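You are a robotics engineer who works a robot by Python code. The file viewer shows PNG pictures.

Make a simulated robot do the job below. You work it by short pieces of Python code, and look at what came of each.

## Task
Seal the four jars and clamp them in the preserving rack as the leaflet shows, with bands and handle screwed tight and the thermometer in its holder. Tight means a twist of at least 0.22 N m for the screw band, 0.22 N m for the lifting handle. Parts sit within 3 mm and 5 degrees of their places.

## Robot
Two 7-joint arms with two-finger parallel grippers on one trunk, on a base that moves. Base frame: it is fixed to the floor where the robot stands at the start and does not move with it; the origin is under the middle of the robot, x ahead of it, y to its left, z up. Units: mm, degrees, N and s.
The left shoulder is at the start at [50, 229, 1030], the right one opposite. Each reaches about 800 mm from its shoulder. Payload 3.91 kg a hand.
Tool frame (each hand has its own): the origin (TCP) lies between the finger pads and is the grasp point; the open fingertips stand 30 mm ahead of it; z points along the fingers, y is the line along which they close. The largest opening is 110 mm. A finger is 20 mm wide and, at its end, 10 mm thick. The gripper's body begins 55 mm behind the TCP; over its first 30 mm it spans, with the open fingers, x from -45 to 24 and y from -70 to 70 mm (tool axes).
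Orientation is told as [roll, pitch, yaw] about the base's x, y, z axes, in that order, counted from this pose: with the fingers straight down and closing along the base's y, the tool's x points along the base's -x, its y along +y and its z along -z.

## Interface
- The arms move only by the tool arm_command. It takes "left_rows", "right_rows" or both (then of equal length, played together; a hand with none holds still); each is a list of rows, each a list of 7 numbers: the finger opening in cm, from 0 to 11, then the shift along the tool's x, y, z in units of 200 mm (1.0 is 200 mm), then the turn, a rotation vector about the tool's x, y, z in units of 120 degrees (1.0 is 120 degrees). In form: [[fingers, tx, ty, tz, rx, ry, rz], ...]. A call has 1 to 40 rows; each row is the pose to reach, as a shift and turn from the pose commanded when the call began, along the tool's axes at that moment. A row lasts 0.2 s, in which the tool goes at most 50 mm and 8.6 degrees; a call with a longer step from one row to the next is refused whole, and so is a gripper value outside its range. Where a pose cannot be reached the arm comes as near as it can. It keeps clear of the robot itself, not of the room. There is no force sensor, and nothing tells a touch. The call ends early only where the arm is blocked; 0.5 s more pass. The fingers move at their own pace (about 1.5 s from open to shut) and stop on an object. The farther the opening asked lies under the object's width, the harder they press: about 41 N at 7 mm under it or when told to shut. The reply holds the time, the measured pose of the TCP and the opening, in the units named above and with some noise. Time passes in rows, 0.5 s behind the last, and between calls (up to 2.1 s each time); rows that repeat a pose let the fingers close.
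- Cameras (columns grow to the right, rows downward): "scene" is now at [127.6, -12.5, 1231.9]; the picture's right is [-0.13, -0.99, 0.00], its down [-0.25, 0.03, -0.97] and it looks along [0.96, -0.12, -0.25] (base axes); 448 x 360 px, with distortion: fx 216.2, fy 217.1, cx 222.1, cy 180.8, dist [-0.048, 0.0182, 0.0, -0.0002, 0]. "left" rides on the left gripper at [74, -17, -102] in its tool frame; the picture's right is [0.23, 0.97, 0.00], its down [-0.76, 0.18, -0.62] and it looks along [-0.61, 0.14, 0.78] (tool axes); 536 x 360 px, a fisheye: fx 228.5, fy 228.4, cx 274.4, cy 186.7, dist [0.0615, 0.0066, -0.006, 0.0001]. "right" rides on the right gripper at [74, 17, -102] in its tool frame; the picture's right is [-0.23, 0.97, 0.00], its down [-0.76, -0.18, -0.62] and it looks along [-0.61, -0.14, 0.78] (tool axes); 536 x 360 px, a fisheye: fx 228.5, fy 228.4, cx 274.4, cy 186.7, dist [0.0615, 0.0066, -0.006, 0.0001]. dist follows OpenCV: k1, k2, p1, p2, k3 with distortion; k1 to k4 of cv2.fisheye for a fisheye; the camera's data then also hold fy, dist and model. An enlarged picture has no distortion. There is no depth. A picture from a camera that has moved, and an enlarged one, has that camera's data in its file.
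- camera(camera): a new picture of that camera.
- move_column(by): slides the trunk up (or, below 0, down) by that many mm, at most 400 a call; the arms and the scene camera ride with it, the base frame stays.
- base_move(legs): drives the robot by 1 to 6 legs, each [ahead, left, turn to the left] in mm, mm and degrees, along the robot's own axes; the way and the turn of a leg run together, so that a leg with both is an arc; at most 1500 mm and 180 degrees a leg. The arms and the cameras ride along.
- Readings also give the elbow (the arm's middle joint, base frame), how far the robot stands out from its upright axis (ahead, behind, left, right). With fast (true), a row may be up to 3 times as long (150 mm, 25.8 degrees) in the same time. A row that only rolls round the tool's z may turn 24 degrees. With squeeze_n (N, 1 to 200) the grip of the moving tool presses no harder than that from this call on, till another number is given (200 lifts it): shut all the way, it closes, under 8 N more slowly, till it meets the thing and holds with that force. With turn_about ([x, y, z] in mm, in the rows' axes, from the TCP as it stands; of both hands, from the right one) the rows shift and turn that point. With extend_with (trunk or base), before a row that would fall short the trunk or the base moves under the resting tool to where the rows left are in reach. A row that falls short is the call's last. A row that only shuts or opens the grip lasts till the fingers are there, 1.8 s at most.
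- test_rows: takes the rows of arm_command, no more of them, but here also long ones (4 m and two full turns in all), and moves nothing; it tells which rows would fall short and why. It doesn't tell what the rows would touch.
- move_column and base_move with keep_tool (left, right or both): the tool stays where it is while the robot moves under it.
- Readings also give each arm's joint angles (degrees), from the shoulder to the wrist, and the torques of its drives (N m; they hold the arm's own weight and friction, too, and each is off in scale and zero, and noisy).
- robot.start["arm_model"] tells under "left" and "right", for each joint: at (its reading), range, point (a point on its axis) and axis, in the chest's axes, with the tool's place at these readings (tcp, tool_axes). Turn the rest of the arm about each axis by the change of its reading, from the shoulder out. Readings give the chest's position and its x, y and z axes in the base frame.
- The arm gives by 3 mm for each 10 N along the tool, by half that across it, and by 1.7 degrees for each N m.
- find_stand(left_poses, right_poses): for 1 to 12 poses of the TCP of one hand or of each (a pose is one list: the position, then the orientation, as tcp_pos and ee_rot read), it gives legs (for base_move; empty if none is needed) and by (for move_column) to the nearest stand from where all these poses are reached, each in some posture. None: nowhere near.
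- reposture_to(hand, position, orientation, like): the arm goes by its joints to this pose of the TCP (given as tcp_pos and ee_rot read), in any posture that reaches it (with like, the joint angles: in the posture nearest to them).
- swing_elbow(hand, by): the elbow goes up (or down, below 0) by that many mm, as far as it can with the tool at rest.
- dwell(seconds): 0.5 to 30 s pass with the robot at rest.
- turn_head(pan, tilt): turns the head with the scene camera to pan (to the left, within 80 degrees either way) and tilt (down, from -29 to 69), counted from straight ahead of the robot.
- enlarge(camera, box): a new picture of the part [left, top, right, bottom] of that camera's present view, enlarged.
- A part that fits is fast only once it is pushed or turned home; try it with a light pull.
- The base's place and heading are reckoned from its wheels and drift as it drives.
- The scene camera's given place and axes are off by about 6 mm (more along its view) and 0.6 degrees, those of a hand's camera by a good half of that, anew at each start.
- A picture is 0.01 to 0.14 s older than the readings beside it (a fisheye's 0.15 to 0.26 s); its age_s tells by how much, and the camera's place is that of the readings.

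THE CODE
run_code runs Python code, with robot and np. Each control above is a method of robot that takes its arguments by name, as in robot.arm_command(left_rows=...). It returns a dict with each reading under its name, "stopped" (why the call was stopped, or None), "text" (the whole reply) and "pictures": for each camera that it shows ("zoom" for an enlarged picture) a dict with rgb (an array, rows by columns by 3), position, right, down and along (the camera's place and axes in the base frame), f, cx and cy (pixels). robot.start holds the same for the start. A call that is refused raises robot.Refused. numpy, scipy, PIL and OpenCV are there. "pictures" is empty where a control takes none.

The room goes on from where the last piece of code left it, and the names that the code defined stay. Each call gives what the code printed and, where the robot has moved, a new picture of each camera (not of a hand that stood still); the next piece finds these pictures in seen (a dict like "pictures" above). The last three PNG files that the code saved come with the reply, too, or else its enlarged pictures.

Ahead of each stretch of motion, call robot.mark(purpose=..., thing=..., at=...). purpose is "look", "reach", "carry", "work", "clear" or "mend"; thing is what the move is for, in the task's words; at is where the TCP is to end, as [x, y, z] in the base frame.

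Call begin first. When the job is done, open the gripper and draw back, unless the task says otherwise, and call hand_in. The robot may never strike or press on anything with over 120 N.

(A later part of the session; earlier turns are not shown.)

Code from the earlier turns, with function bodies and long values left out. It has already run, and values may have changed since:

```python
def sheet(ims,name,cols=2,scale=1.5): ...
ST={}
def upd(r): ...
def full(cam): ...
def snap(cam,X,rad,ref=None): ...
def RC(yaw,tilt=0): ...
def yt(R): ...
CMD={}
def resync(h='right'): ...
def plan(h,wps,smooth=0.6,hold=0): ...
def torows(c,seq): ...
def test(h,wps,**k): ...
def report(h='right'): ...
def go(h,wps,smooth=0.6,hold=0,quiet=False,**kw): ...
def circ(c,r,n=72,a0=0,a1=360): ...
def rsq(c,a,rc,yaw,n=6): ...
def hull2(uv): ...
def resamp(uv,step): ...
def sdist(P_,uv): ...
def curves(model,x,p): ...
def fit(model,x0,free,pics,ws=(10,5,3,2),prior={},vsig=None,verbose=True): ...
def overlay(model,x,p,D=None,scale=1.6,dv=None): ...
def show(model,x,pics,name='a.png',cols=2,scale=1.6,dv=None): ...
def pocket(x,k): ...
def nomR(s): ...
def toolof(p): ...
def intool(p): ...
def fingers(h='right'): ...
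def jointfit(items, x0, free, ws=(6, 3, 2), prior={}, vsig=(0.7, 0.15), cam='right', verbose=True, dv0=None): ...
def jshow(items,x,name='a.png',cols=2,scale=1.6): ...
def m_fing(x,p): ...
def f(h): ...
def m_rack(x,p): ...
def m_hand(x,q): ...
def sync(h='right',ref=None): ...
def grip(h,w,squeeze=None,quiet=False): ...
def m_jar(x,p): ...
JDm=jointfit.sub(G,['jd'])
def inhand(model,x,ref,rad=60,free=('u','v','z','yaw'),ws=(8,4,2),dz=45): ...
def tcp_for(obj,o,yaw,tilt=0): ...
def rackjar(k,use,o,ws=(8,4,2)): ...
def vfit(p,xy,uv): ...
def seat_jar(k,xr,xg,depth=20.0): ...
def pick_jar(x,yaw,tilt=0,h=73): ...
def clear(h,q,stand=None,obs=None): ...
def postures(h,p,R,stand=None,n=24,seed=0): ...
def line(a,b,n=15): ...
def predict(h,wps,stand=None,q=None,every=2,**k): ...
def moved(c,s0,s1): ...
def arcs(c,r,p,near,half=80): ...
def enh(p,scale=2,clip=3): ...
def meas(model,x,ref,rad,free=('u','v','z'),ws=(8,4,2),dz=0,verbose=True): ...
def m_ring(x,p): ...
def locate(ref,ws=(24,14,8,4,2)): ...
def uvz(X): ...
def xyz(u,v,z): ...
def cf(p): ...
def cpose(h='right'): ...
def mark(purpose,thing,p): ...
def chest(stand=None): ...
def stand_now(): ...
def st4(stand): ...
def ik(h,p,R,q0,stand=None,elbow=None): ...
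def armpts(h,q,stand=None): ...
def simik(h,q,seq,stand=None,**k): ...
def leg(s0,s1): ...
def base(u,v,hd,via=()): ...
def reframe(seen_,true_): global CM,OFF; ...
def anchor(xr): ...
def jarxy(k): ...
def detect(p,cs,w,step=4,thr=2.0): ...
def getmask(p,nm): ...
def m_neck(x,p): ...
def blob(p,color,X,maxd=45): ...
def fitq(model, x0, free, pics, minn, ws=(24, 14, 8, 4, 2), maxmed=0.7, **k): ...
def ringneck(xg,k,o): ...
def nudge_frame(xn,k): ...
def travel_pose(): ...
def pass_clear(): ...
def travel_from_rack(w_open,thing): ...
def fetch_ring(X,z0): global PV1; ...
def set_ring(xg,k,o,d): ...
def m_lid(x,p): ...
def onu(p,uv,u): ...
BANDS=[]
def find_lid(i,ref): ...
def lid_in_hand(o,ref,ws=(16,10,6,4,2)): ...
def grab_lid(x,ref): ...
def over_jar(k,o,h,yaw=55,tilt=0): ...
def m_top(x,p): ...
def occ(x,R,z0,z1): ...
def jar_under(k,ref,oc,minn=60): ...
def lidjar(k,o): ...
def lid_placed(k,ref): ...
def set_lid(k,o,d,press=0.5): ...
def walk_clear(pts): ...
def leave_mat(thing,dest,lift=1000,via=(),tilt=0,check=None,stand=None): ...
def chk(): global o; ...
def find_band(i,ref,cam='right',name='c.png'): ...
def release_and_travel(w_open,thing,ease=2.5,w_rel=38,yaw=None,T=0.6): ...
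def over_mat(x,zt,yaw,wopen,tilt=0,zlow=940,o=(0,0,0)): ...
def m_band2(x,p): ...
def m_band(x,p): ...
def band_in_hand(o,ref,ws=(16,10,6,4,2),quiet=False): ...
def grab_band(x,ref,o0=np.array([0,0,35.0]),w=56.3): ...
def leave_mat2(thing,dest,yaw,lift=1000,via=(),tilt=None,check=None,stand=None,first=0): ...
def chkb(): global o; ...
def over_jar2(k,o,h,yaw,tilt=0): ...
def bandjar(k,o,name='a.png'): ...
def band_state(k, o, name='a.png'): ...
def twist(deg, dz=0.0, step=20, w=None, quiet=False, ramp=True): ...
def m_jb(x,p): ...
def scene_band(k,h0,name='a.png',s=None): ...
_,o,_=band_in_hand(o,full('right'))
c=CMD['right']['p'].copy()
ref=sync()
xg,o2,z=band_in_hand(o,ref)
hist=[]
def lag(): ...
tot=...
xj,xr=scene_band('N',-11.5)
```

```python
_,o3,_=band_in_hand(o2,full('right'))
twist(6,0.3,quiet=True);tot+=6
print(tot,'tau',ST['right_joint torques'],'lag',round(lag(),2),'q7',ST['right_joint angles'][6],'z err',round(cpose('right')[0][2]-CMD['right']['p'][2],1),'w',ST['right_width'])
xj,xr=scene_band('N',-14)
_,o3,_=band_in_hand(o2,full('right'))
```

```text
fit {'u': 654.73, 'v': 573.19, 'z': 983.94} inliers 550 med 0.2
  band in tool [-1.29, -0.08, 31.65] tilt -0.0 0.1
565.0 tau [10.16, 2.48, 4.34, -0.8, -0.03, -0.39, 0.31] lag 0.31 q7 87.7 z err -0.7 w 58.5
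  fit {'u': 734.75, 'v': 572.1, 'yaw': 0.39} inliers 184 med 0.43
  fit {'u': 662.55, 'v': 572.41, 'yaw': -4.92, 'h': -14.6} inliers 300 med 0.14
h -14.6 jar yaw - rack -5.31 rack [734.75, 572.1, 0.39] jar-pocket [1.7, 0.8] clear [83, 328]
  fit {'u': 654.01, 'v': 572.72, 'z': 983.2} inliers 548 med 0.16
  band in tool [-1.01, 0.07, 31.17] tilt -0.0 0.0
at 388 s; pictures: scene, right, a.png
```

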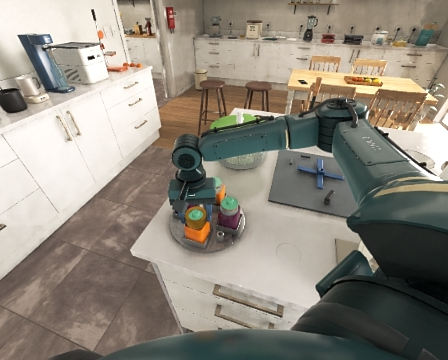

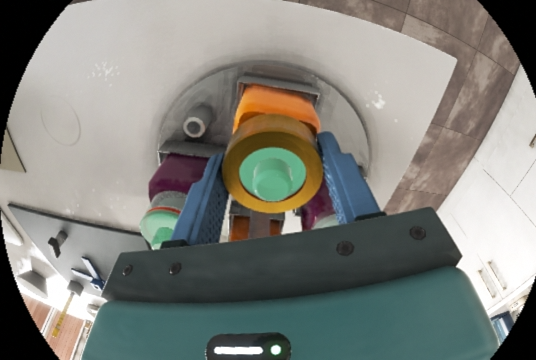

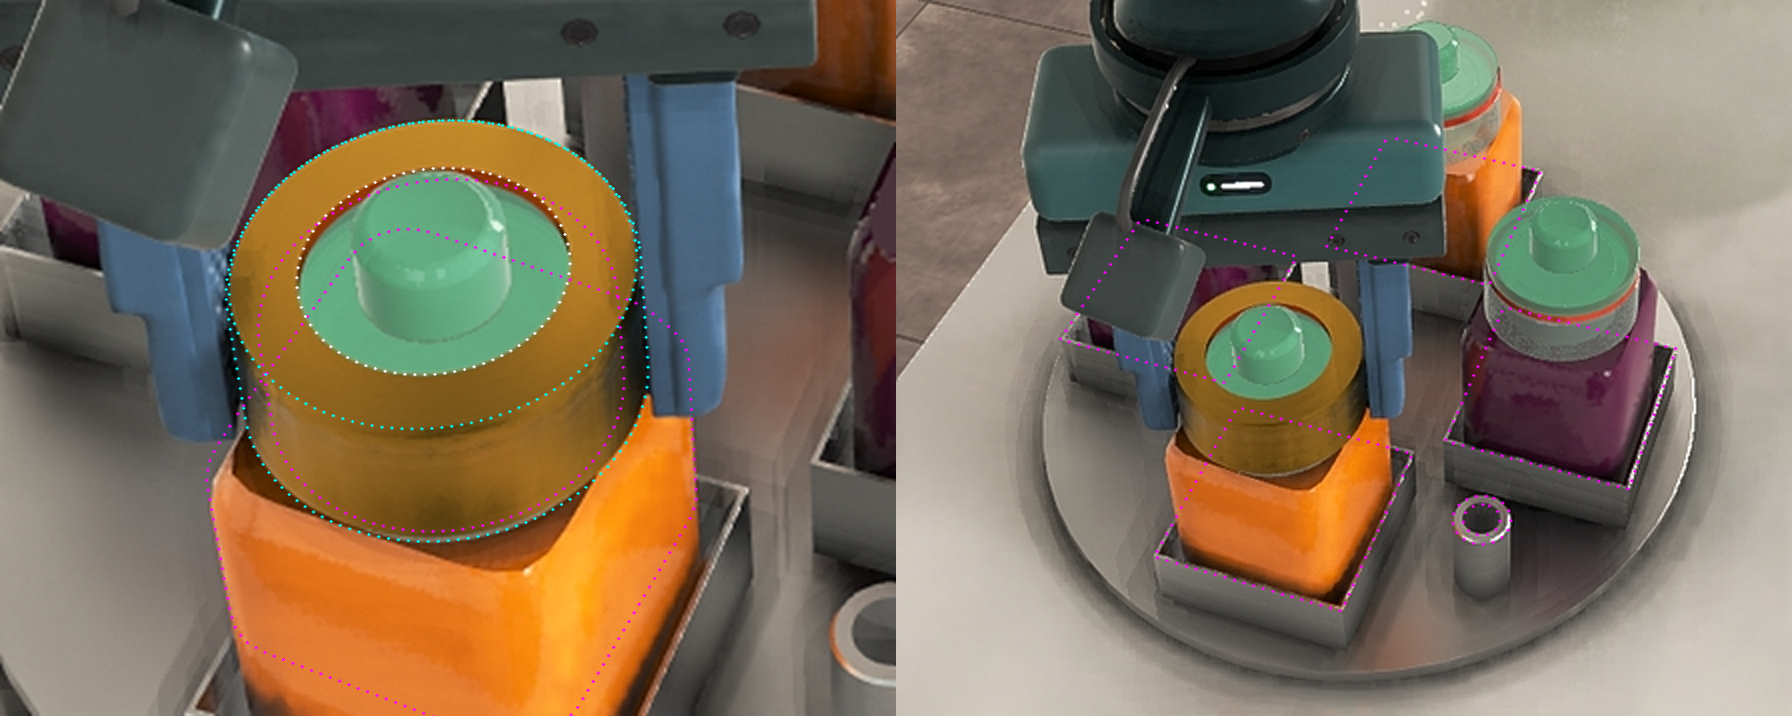

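```python
grip('right',52.5)
for i in range(4):
    twist(3,0.0,quiet=True);tot+=3;t7=ST['right_joint torques'][6]
    print(tot,'tau',ST['right_joint torques'],'lag',round(lag(),2),'q7',ST['right_joint angles'][6],'w',ST['right_width'])
    xj,xr=scene_band('N',-14.5)
    if t7>0.58 or abs(xr['yaw']-0.4)>0.8: break
_,o3,_=band_in_hand(o3,full('right'))
```

```text
t=388.9 right tcp [ 653.2  572.7 1013.6] err [-1.3  1.3 -0.7] rot err [0.39, -0.11, 0.11] w 58.3 elbow [ 732.4  287.7 1268.5] chest z 1285.0
  q [  86.9   46.7 -100.7  102.6   84.7  -77.7   87.9] tau [10.06, 1.88, 4.36, -0.59, 0.01, -0.46, 0.14] 
568.0 tau [10.5, 1.95, 4.47, -1.43, 0.25, -0.57, 0.66] lag 0.91 q7 90.0 w 58.3
  fit {'u': 734.87, 'v': 572.16, 'yaw': 0.36} inliers 182 med 0.43
  fit {'u': 662.29, 'v': 572.15, 'yaw': -4.29, 'h': -14.17} inliers 287 med 0.14
h -14.17 jar yaw - rack -4.65 rack [734.87, 572.16, 0.36] jar-pocket [1.3, 0.4] clear [82, 328]
  fit {'u': 655.81, 'v': 571.72, 'z': 983.7} inliers 533 med 0.18
  band in tool [-1.2, -0.05, 31.2] tilt 0.1 0.0
at 390 s; pictures: scene, a.png
```

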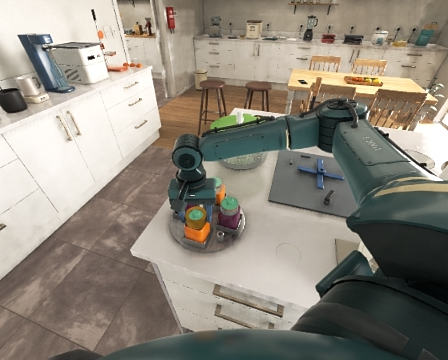

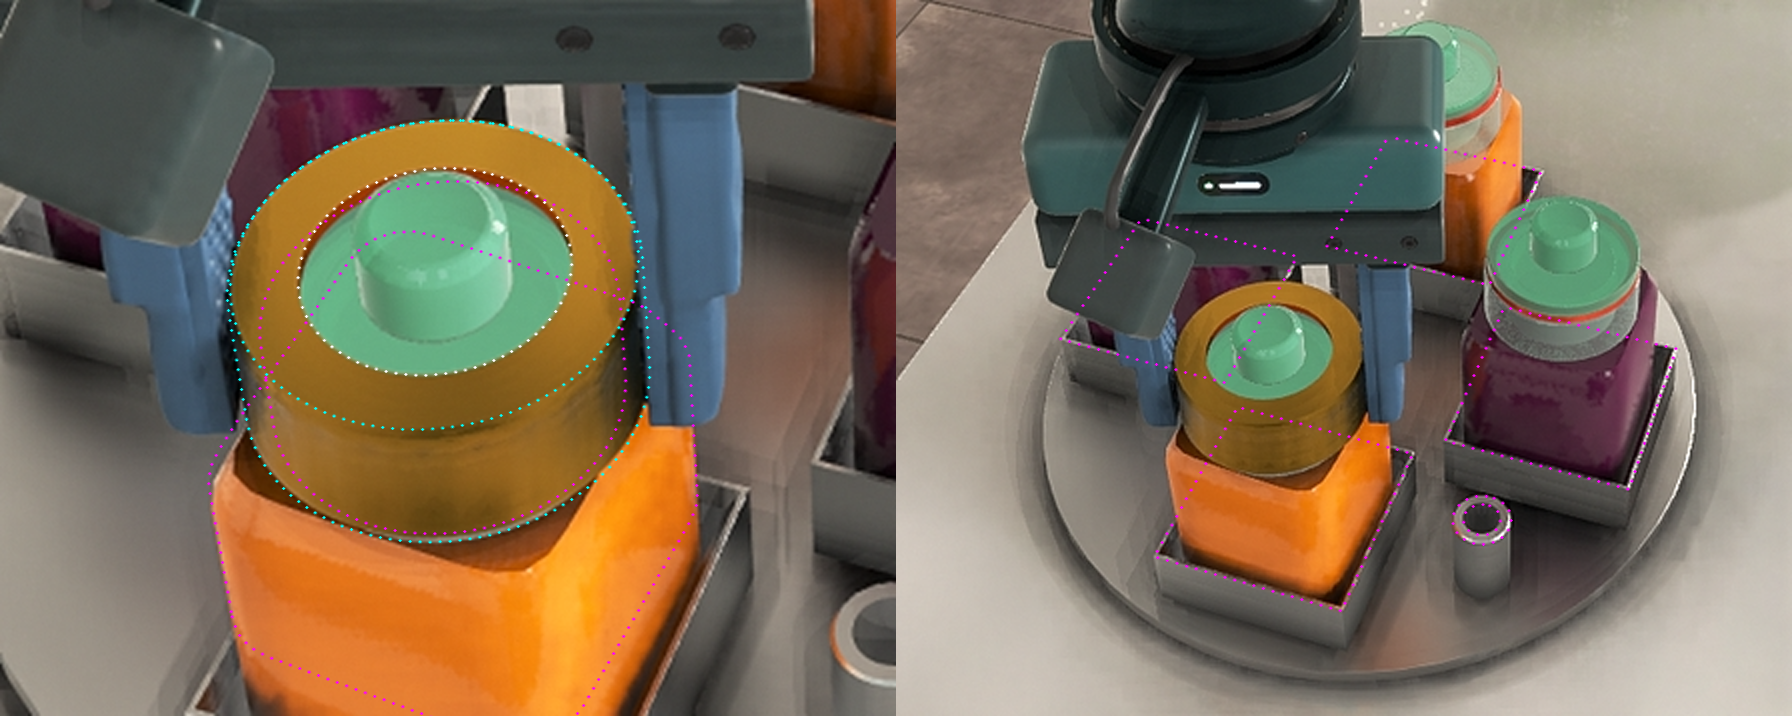

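```python
twist(-5.4,0.0,quiet=True)
print('tau',ST['right_joint torques'],'lag',round(lag(),2),'q7',ST['right_joint angles'][6])
xj,xr=scene_band('N',-14.3)
```

```text
tau [10.05, 0.88, 5.18, -0.62, -0.11, 0.18, 0.07] lag -0.49 q7 85.8
  fit {'u': 734.67, 'v': 572.13, 'yaw': 0.43} inliers 183 med 0.47
  fit {'u': 662.92, 'v': 571.74, 'yaw': 0.27, 'h': -14.89} inliers 280 med 0.17
h -14.89 jar yaw - rack -0.16 rack [734.67, 572.13, 0.43] jar-pocket [2.2, 0.2] clear [81, 328]
at 390 s; pictures: scene, right, a.png
```

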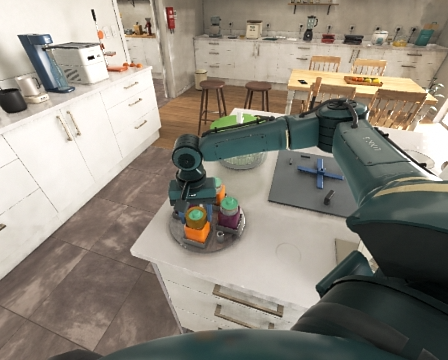

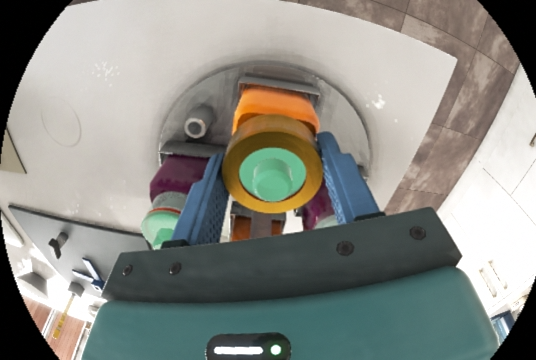

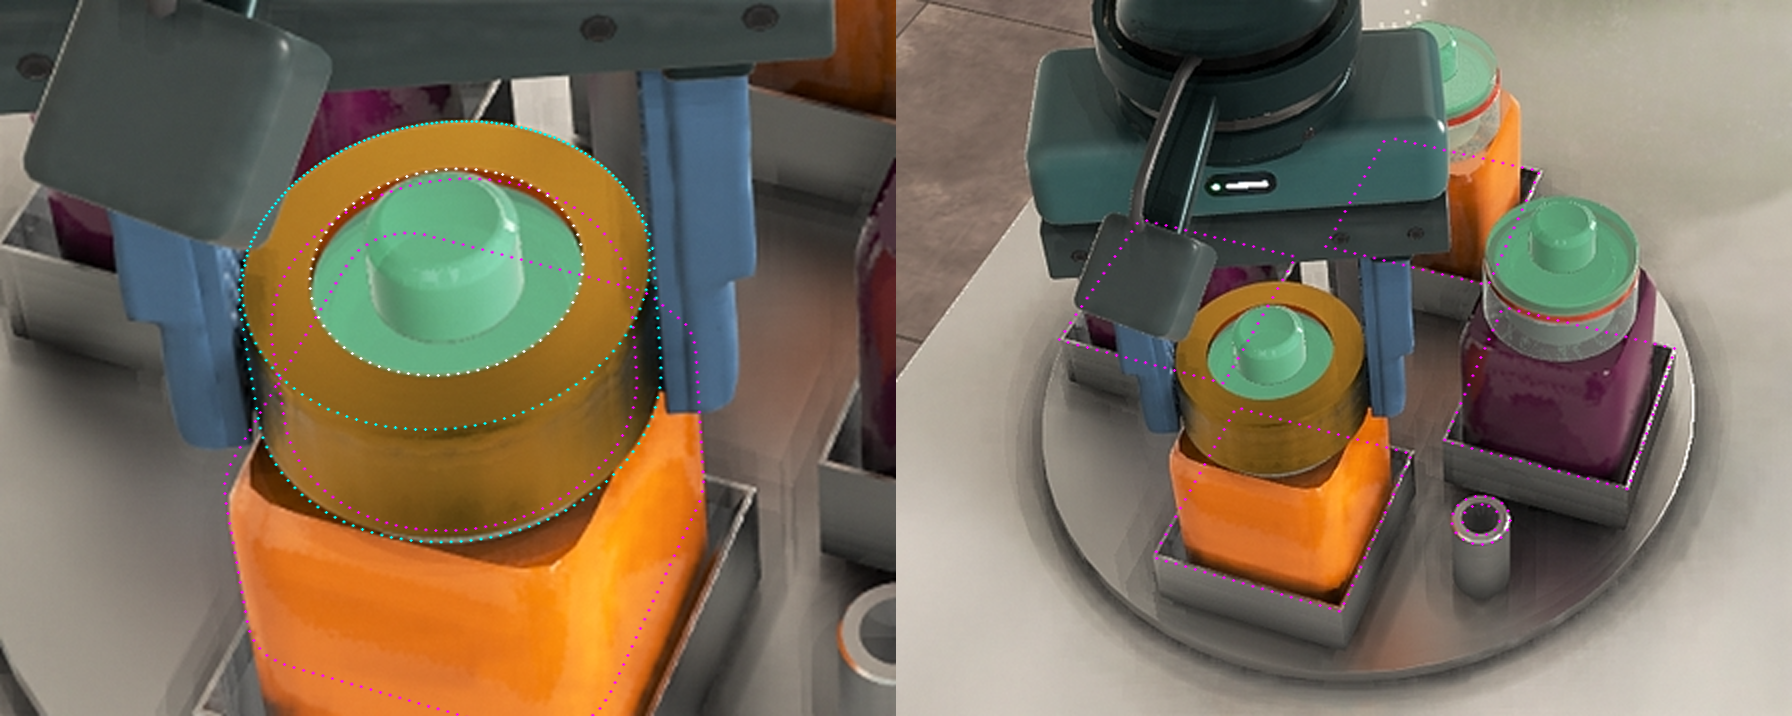

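```python
release_and_travel(74,'screw band on the near jar',ease=0.5,w_rel=74,yaw=80,T=0.5)
mark('reach','second screw band',[*BANDS[2],941])
assert walk_clear([(208,-470,57),(262,-560,68)])>40
base(262,-560,68,via=[(208,-470,57)])
ref=sync()
xb,p=find_band(2,ref,'scene');sheet([overlay(m_band,xb,p,scale=1)],'c.png',cols=1,scale=1)
```

```text
rows 13 min clearance [ 82 306] at row [ 0 12] max err 0.0 end q [ 97.9  50.8 -92.9 113.9  95.9 -90.9  36.4] end clear [107 306]
clearance on the walk [58 58]
walk clearance [[60, 63], [68, 202]]
stand [ 252.5 -549.3   67.9] 
actual-cmd [0.74, 0.71, -0.79] [0.51, -0.19, -0.05]
blob (np.float64(4.445523137885886), array([1067.8, -570.3,  922. ]), 45.605953216552734)
  fit {'u': 1072.08, 'v': -570.14} inliers 327 med 0.27
reach 589 drift [0.1, 1.4]
at 400 s; pictures: scene, right, left, c.png
```

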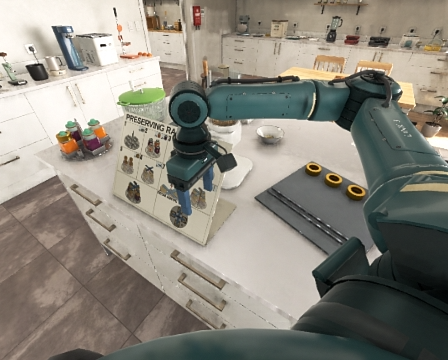

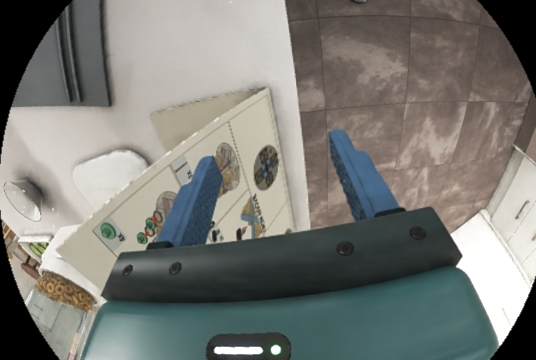

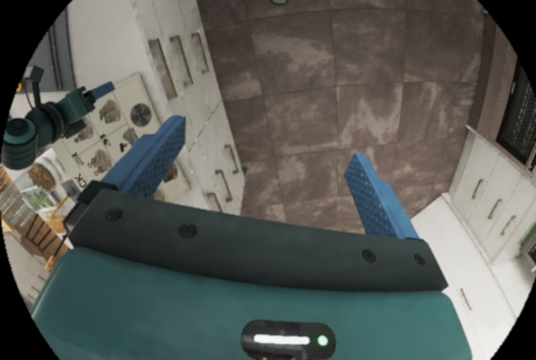

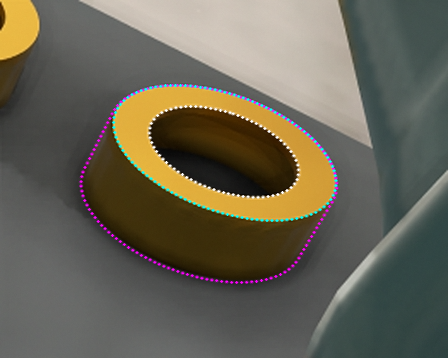

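```python
x=dict(xb,u=xb['u']-6,v=xb['v']+1.5)
over_mat(x,976,150,74,zlow=938)
ref=sync();z=snap('right',[x['u'],x['v'],920],46,ref)
x=fitq(m_band,x,['u','v','z'],[z],150,ws=(30,16,8,4,2));show(m_band,x,[z],cols=1)
```

```text
rows 22 min clearance [ 85 230] at row [2 0] max err 0.0 end q [  79.6   79.9 -114.4   34.5  118.8  -69.6 -132.4] end clear [341 331]
every row is in reach
t=405.2 right tcp [1064.2 -570.7  977.4] err [-1.9 -2.1  1.4] rot err [-0.09, 0.05, -0.27] w 74.4 elbow [ 789.1 -644.8 1263.5] chest z 1284.6
  q [  76.3   80.8 -109.3   36.   116.3  -69.6 -131. ] tau [5.09, 4.53, 3.06, -3.35, 0.01, 0.0, 0.21] 
actual-cmd [-1.32, -1.68, 1.01] [-0.05, 0.06, -0.22]
  fit {'u': 1065.7, 'v': -569.41, 'z': 907.92} inliers 589 med 0.09
at 405 s; pictures: scene, right, a.png
```

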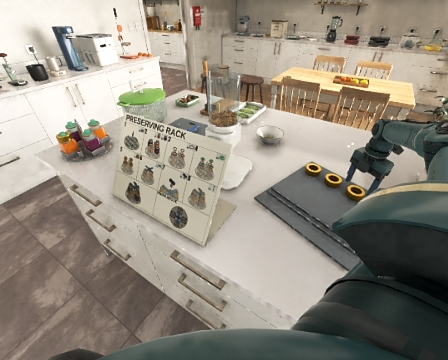

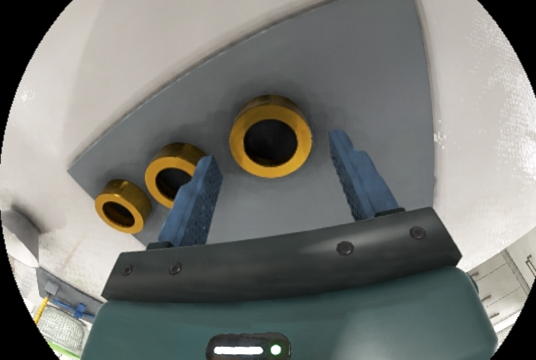

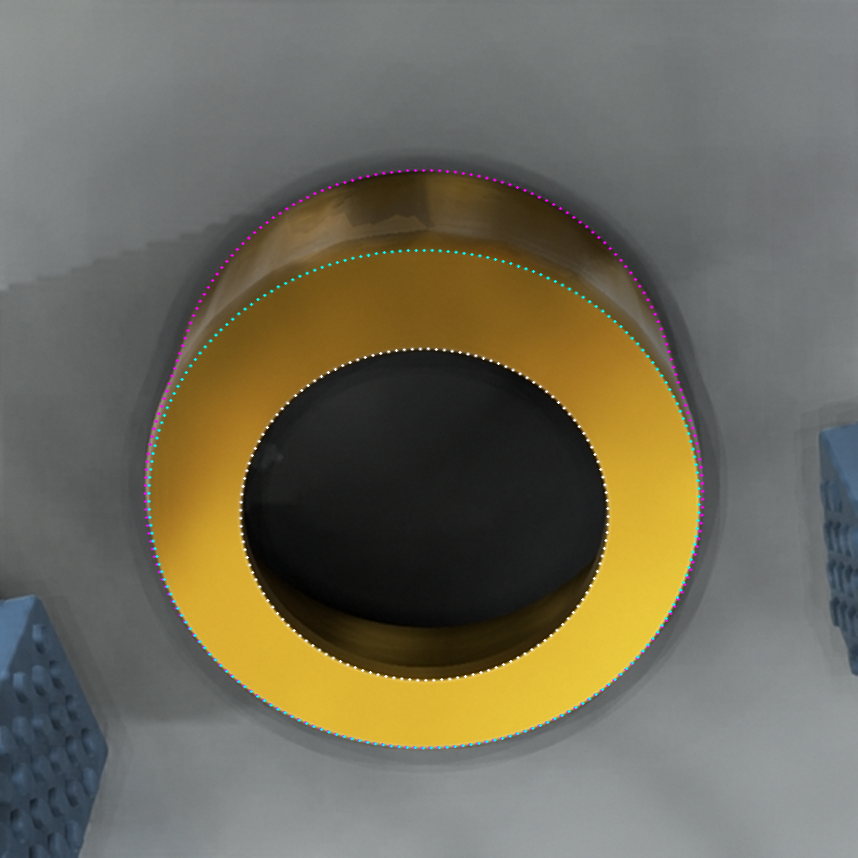

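```python
xg,o=grab_band(x,ref,o0=np.array([0,0,35.5]),w=56.0)
assert 31.5<o[2]<39 and abs(o[0])<2
ref=leave_mat2('second screw band',[*jarxy('L'),1018],205,tilt=0,check=chkb,via=[(208,-470,57)])
xr,z=locate(ref);sheet([overlay(m_rack,xr,z,scale=1.5)],'b.png',cols=1,scale=1)
```

```text
t=408.0 right tcp [1065.5 -569.6  945.1] err [-0.2 -0.2  1.7] rot err [-0.1, 0.03, 0.06] w 57.8 elbow [ 788.8 -621.1 1241.2] chest z 1285.4
  q [  66.5   75.4 -108.2   27.8  125.1  -66.9 -135.8] tau [3.89, 5.68, 1.5, -3.9, 0.11, -0.08, 0.09] 
actual-cmd [-0.22, 0.61, 2.03] [-0.03, 0.04, -0.01]
  fit {'u': 1065.6, 'v': -568.78, 'z': 907.45} inliers 499 med 0.09
  band in tool [0.12, -0.05, 38.0] tilt -0.0 -0.1
rows 23 min clearance [ 80 191] at row [19 21] max err 0.0 end q [ 91.8  50.8 -85.6 113.8  93.4 -94.8 -86.8] end clear [ 88 191]
every row is in reach
  fit {'u': 589.07, 'v': -243.05, 'z': 1089.74} inliers 546 med 0.2
  band in tool [0.14, 0.02, 37.93] tilt 0.2 0.2
walk clearance [[65, 163], [64, 67]]
stand [204.4 314.1  55.3] 
actual-cmd [-0.46, -0.3, -2.0] [0.12, 0.03, -0.01]
u=718.56(0.11) v=582.15(0.11) yaw=0.94(0.08) | n=313 med=0.33px
at 419 s; pictures: scene, right, left, a.png, b.png
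```

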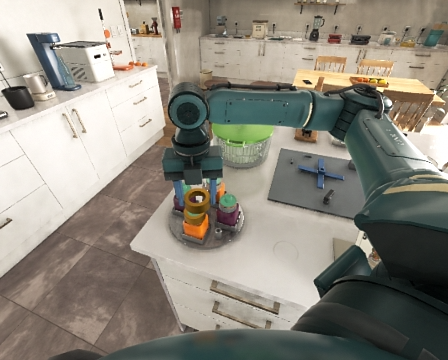

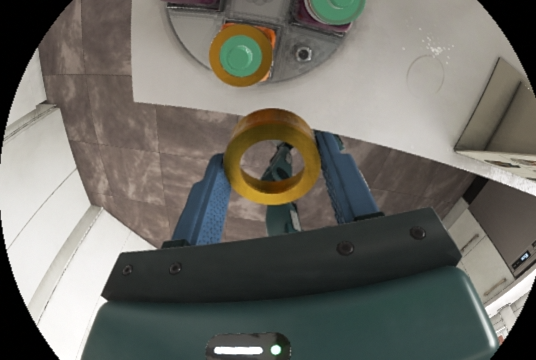

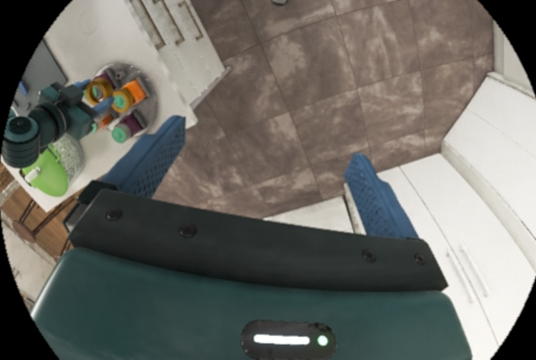

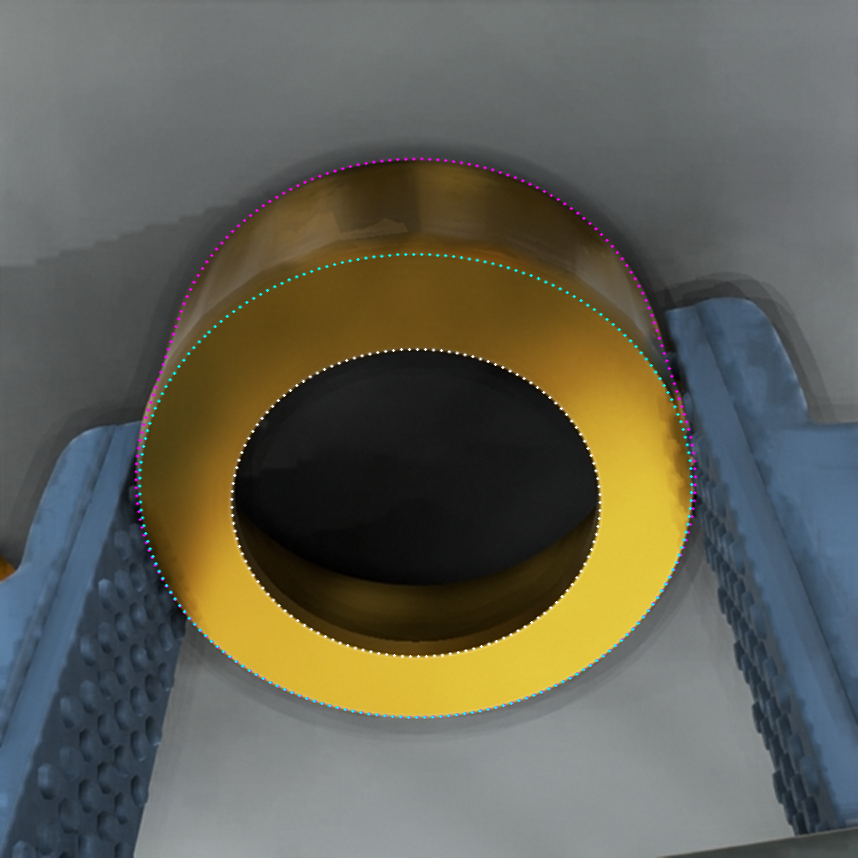

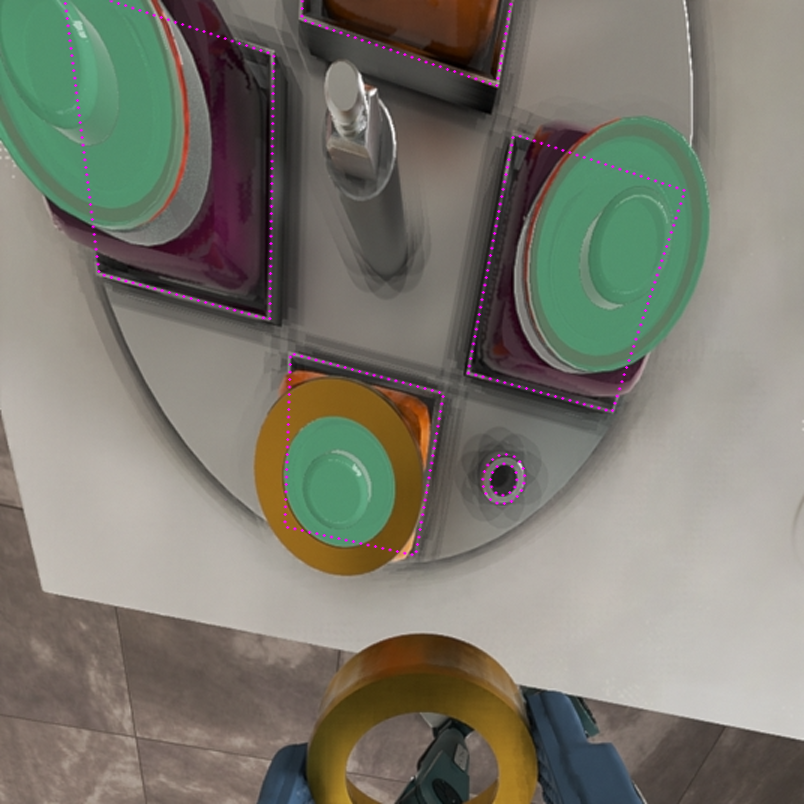

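```python
anchor(xr)
over_jar2('L',o,17,250)
xg,xn,o,d=bandjar('L',o)
```

```text
reframed by [9.64, -7.15, -0.39] stand [212.2 310.5  54.9]
rows 11 min clearance [ 87 307] at row [0 0] max err 0.0 end q [  84.6   33.6  -89.    69.    86.5  -86.5 -159.6] end clear [126 394]
every row is in reach
t=421.8 right tcp [ 727.   648.8 1052.5] err [-0.1 -0.7  2.8] rot err [0.0, 0.0, -0.26] w 57.8 elbow [ 709.1  350.2 1258.3] chest z 1284.8
  q [  83.9   33.7  -87.5   69.2   85.6  -87.4 -159.4] tau [15.08, 0.23, 5.48, -0.87, 0.13, 0.05, 0.18] 
actual-cmd [0.26, 1.5, 1.87] [-0.02, 0.04, -0.34]
  fit {'u': 727.33, 'v': 651.12, 'z': 1013.52} inliers 542 med 0.16
  band in tool [0.03, -0.04, 38.03] tilt 0.1 0.1
  fit {'u': 728.0, 'v': 576.27, 'z': 930.89, 'yaw': 0.4} inliers 195 med 0.21
  fit {'u': 728.29, 'v': 649.72, 'yaw': -0.34} inliers 138 med 0.41
u=728.29(0.06) v=649.73(0.08) z=909.23(0.23) yaw=-0.35(0.31) | n=155 med=0.39px
  jar - pocket [0.8, -0.46]
band - seat [-0.96, 1.39, 17.84]
at 422 s; pictures: scene, right, a.png
```

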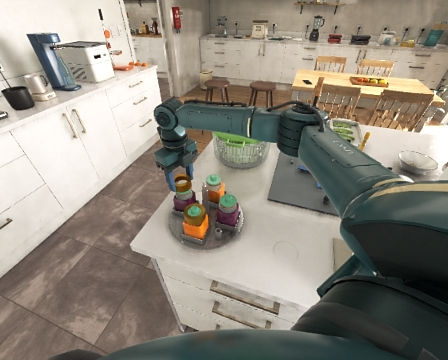

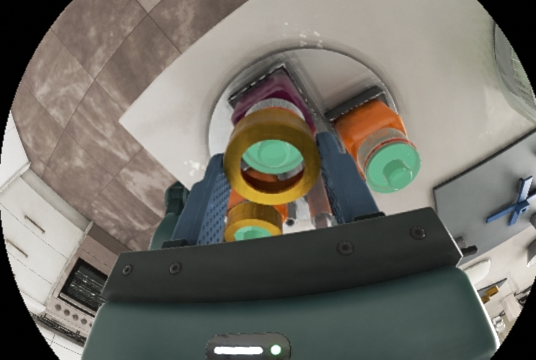

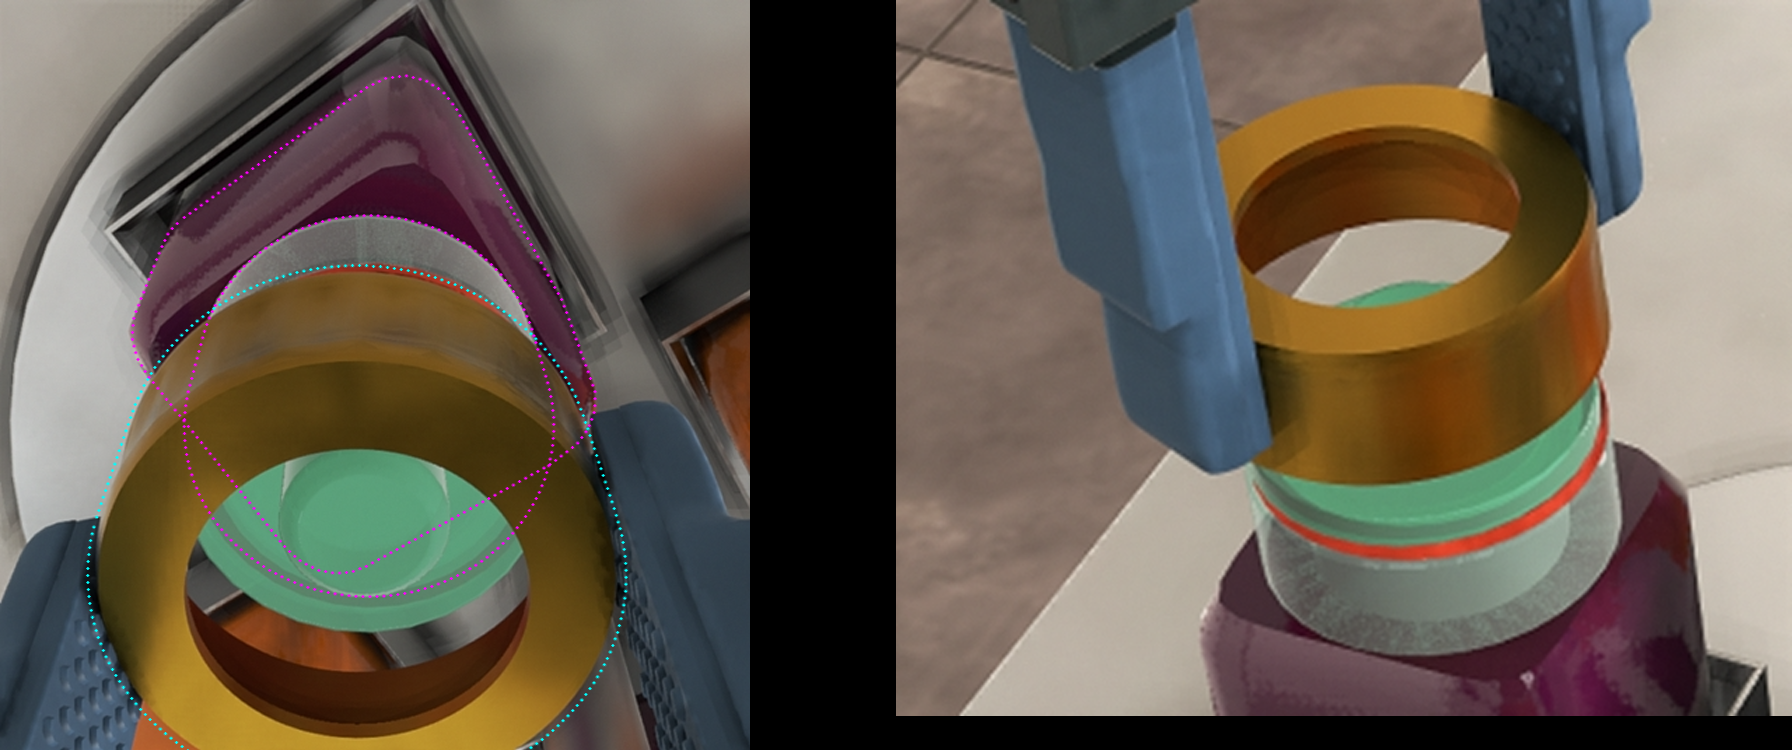

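```python
def scene_offset(k,xg,xn,d):
    rs=full('scene');s=snap('scene',[xg['u'],xg['v'],xg['z']-5],58,rs)
    x0=dict(JDm,u=xn['u']+6,v=xn['v']-1,z=xn['z'],yaw=xn['yaw'],h=d[2],du=d[0],dv=d[1])
    x=fitq(m_jb,x0,['u','v'],[s],40,ws=(24,14,8,5,3),maxmed=3)
    x=fitq(m_jb,x,['u','v','yaw','du','dv'],[s],100,ws=(10,8,5,3,2),maxmed=1.2)
    e=np.array([xg['u'],xg['v']])-rs['position'][:2];e/=np.linalg.norm(e);n=np.array([-e[1],e[0]])
    ds=np.array([x['du'],x['dv']]);print('scene offset',np.round(ds,2).tolist(),'across scene/hand',round(ds@n,2),round(d[:2]@n,2),'along',round(ds@e,2),round(d[:2]@e,2))
    sheet([overlay(m_jb,x,s,scale=2)],'b.png',cols=1,scale=1);return ds,e,n
ds,e,n=scene_offset('L',xg,xn,d)
```

```text
fit {'u': 733.96, 'v': 645.62} inliers 235 med 0.54
  fit {'u': 734.12, 'v': 645.36, 'yaw': 1.64, 'du': -1.28, 'dv': 1.96} inliers 268 med 0.4
scene offset [-1.28, 1.96] across scene/hand 2.34 1.68 along 0.06 0.0
at 422 s; pictures: b.png
```

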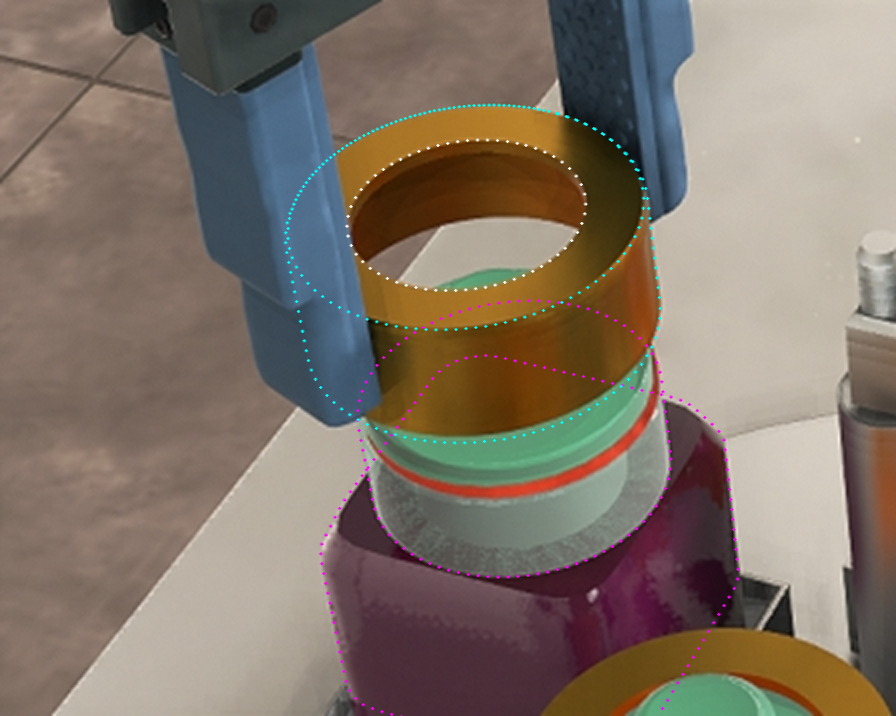

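```python
def seat_band(k,o,d):
    assert np.hypot(d[0],d[1])<6 and 10<d[2]<32
    c=CMD['right']['p'].copy();t1=ST['right_joint torques'][0]
    go('right',[dict(p=c-d+[0,0,min(12,d[2]-2)],v=14),dict(p=c-d+[0,0,-8],v=22)],smooth=0.3)
    xj,xr=scene_band(k,-6);_,o2,_=band_in_hand(o,full('right'));print('dtau1',round(ST['right_joint torques'][0]-t1,2))
    return xj,xr,o2
d[:2]=[-1.0,1.5]
xj,xr,o=seat_band('L',o,d)
```

```text
t=423.9 right tcp [ 728.1  647.5 1026.7] err [-0.3 -2.1  1. ] rot err [0.03, -0.01, 0.09] w 57.8 elbow [ 711.5  349.5 1246.3] chest z 1284.9
  q [  81.4   33.5  -87.9   68.4   84.3  -85.  -159.9] tau [13.52, 0.15, 4.76, -0.75, 0.0, 0.14, 0.09] 
  fit {'u': 734.73, 'v': 573.21, 'yaw': 0.41} inliers 185 med 0.46
  fit {'u': 734.97, 'v': 646.08, 'yaw': 0.49, 'h': -6.44} inliers 294 med 0.33
h -6.44 jar yaw - rack 0.08 rack [734.73, 573.21, 0.41] jar-pocket [0.8, -1.0] clear [119, 393]
  fit {'u': 728.65, 'v': 647.28, 'z': 989.82} inliers 542 med 0.17
  band in tool [0.03, -0.05, 38.08] tilt 0.2 -0.0
dtau1 -1.56
at 424 s; pictures: scene, right, a.png
```

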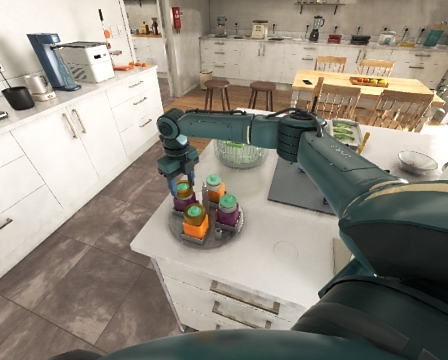

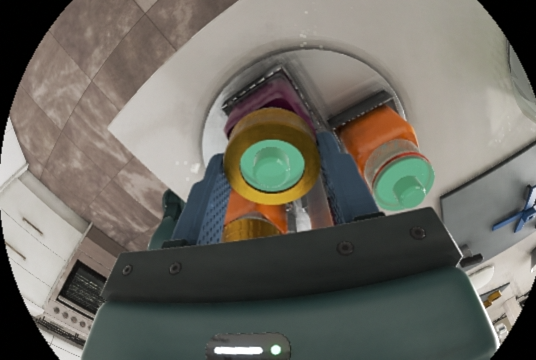

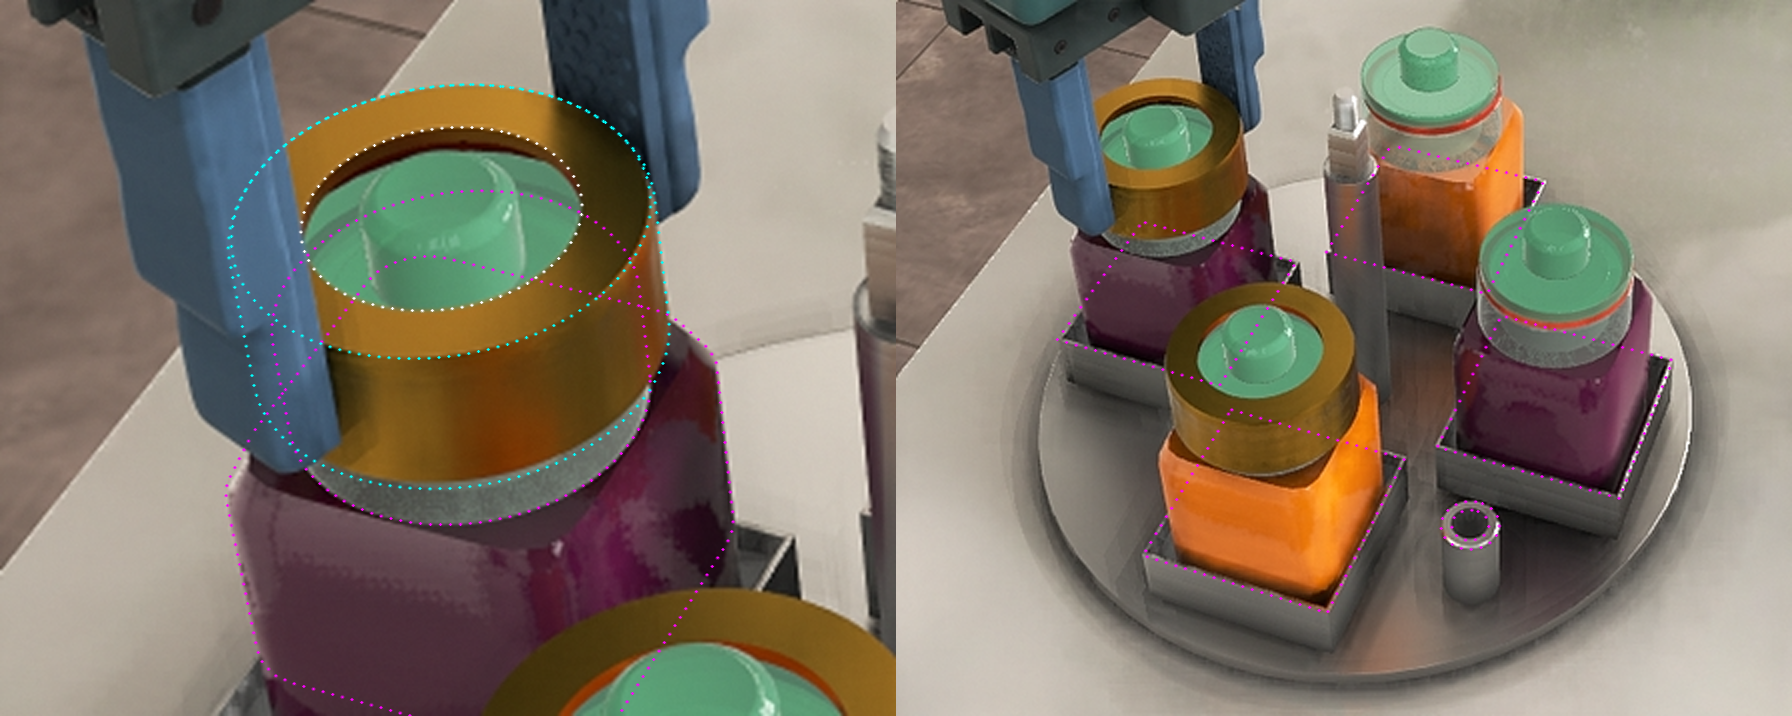

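```python
mark('work','screw band on the left jar',CMD['right']['p']-[0,0,6])
def stroke1(k,o):
    deg=166-ST['right_joint angles'][6]
    twist(deg,deg/360*4.2+0.8,step=22)
    xj,xr=scene_band(k,-10);xg,o2,_=band_in_hand(o,full('right'))
    return deg,xj,xr,o2
tot,xj,xr,o=stroke1('L',o)
```

```text
t=427.8 right tcp [ 728.5  647.9 1022.6] err [ 0.1 -1.7  1.5] rot err [0.3, 0.16, -0.01] w 57.3 elbow [ 706.   346.5 1222.9] chest z 1282.7
  q [ 76.6  33.2 -79.8  68.6  78.6 -88.4 165.6] tau [11.81, 0.92, 4.46, 0.19, 0.14, 0.16, 0.22] 
  fit {'u': 734.65, 'v': 573.13, 'yaw': 0.39} inliers 193 med 0.43
  fit {'u': 734.28, 'v': 645.68, 'yaw': -3.35, 'h': -9.92} inliers 185 med 0.36
h -9.92 jar yaw - rack -3.74 rack [734.65, 573.13, 0.39] jar-pocket [0.1, -1.4] clear [109, 393]
  fit {'u': 728.21, 'v': 647.9, 'z': 985.63} inliers 538 med 0.2
  band in tool [-0.18, -0.06, 37.55] tilt 0.3 -0.0
at 428 s; pictures: scene, right, a.png
```

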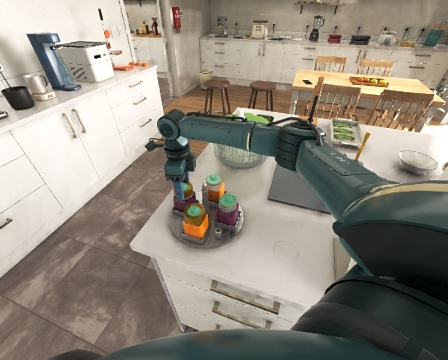

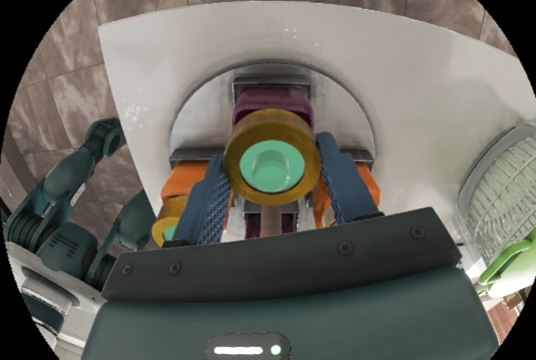

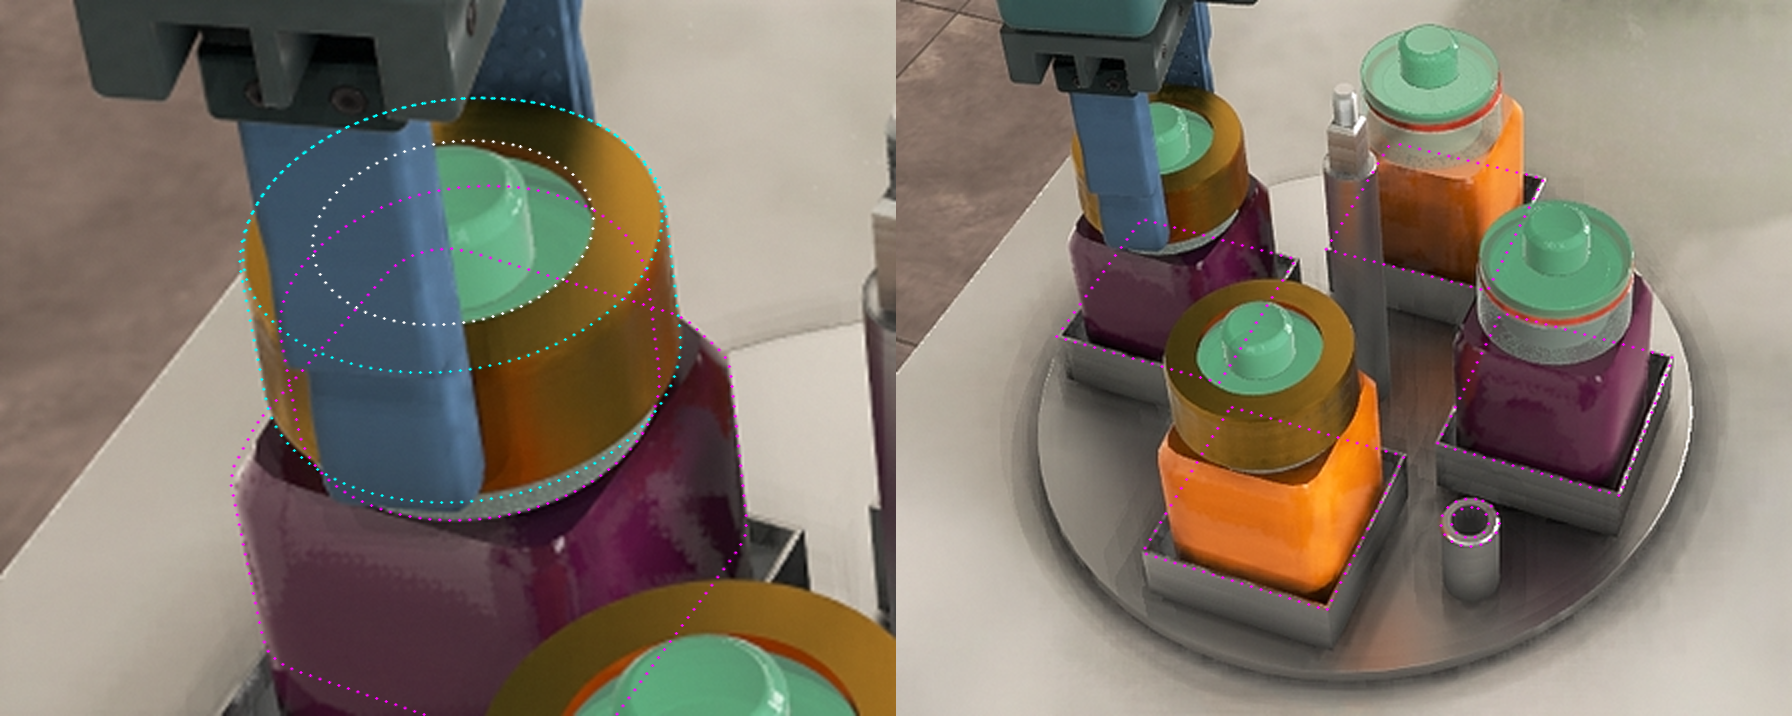

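```python
def stroke2(k,o,tot,back=278,wl=56.0,dz0=0.0):
    if dz0: go('right',[dict(p=CMD['right']['p']+[0,0,dz0],w=70,T=0.4)],smooth=0.1,quiet=True)
    else: grip('right',70,quiet=True)
    twist(-back,0,step=23.5,quiet=True)
    ref=sync();xg,o2,z=band_in_hand(o,ref);assert np.hypot(o2[0],o2[1])<2.5 and 31<o2[2]<40
    grip('right',wl,quiet=True)
    deg=552-tot;twist(deg,deg/360*4.2+0.6,step=22);tot+=deg
    for i in range(3):
        if ST['right_joint torques'][6]>0.3 or ST['right_joint angles'][6]>150: break
        twist(12,0.15,quiet=True);tot+=12;print(tot,'tau7',ST['right_joint torques'][6],'lag',round(lag(),2))
    xj,xr=scene_band(k,-13.5);_,o2,_=band_in_hand(o2,full('right'))
    return tot,xj,xr,o2
tot,xj,xr,o=stroke2('L',o,tot)
```

```text
actual-cmd [0.35, -2.04, 0.67] [0.17, 0.06, 0.46]
  fit {'u': 728.08, 'v': 647.35, 'z': 986.34} inliers 596 med 0.17
  band in tool [-0.66, 0.04, 35.43] tilt 0.1 -0.1
t=435.4 right tcp [ 727.6  647.1 1018.6] err [-1.1 -0.5  0.1] rot err [0.02, 0.29, 0.23] w 58.5 elbow [ 706.6  347.8 1224. ] chest z 1282.3
  q [ 76.8  33.3 -80.9  68.5  79.4 -87.4 113. ] tau [14.12, 2.7, 4.88, -0.36, -0.22, -0.39, 0.38] 
  fit {'u': 734.65, 'v': 573.29, 'yaw': 0.42} inliers 182 med 0.44
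  fit {'u': 734.66, 'v': 645.79, 'yaw': -0.15, 'h': -12.25} inliers 186 med 0.38
h -12.25 jar yaw - rack -0.58 rack [734.65, 573.29, 0.42] jar-pocket [0.6, -1.4] clear [110, 395]
  fit {'u': 729.15, 'v': 648.57, 'z': 984.42} inliers 467 med 0.29
  band in tool [-1.11, -0.25, 35.79] tilt 0.2 0.5
at 435 s; pictures: scene, right, a.png
```

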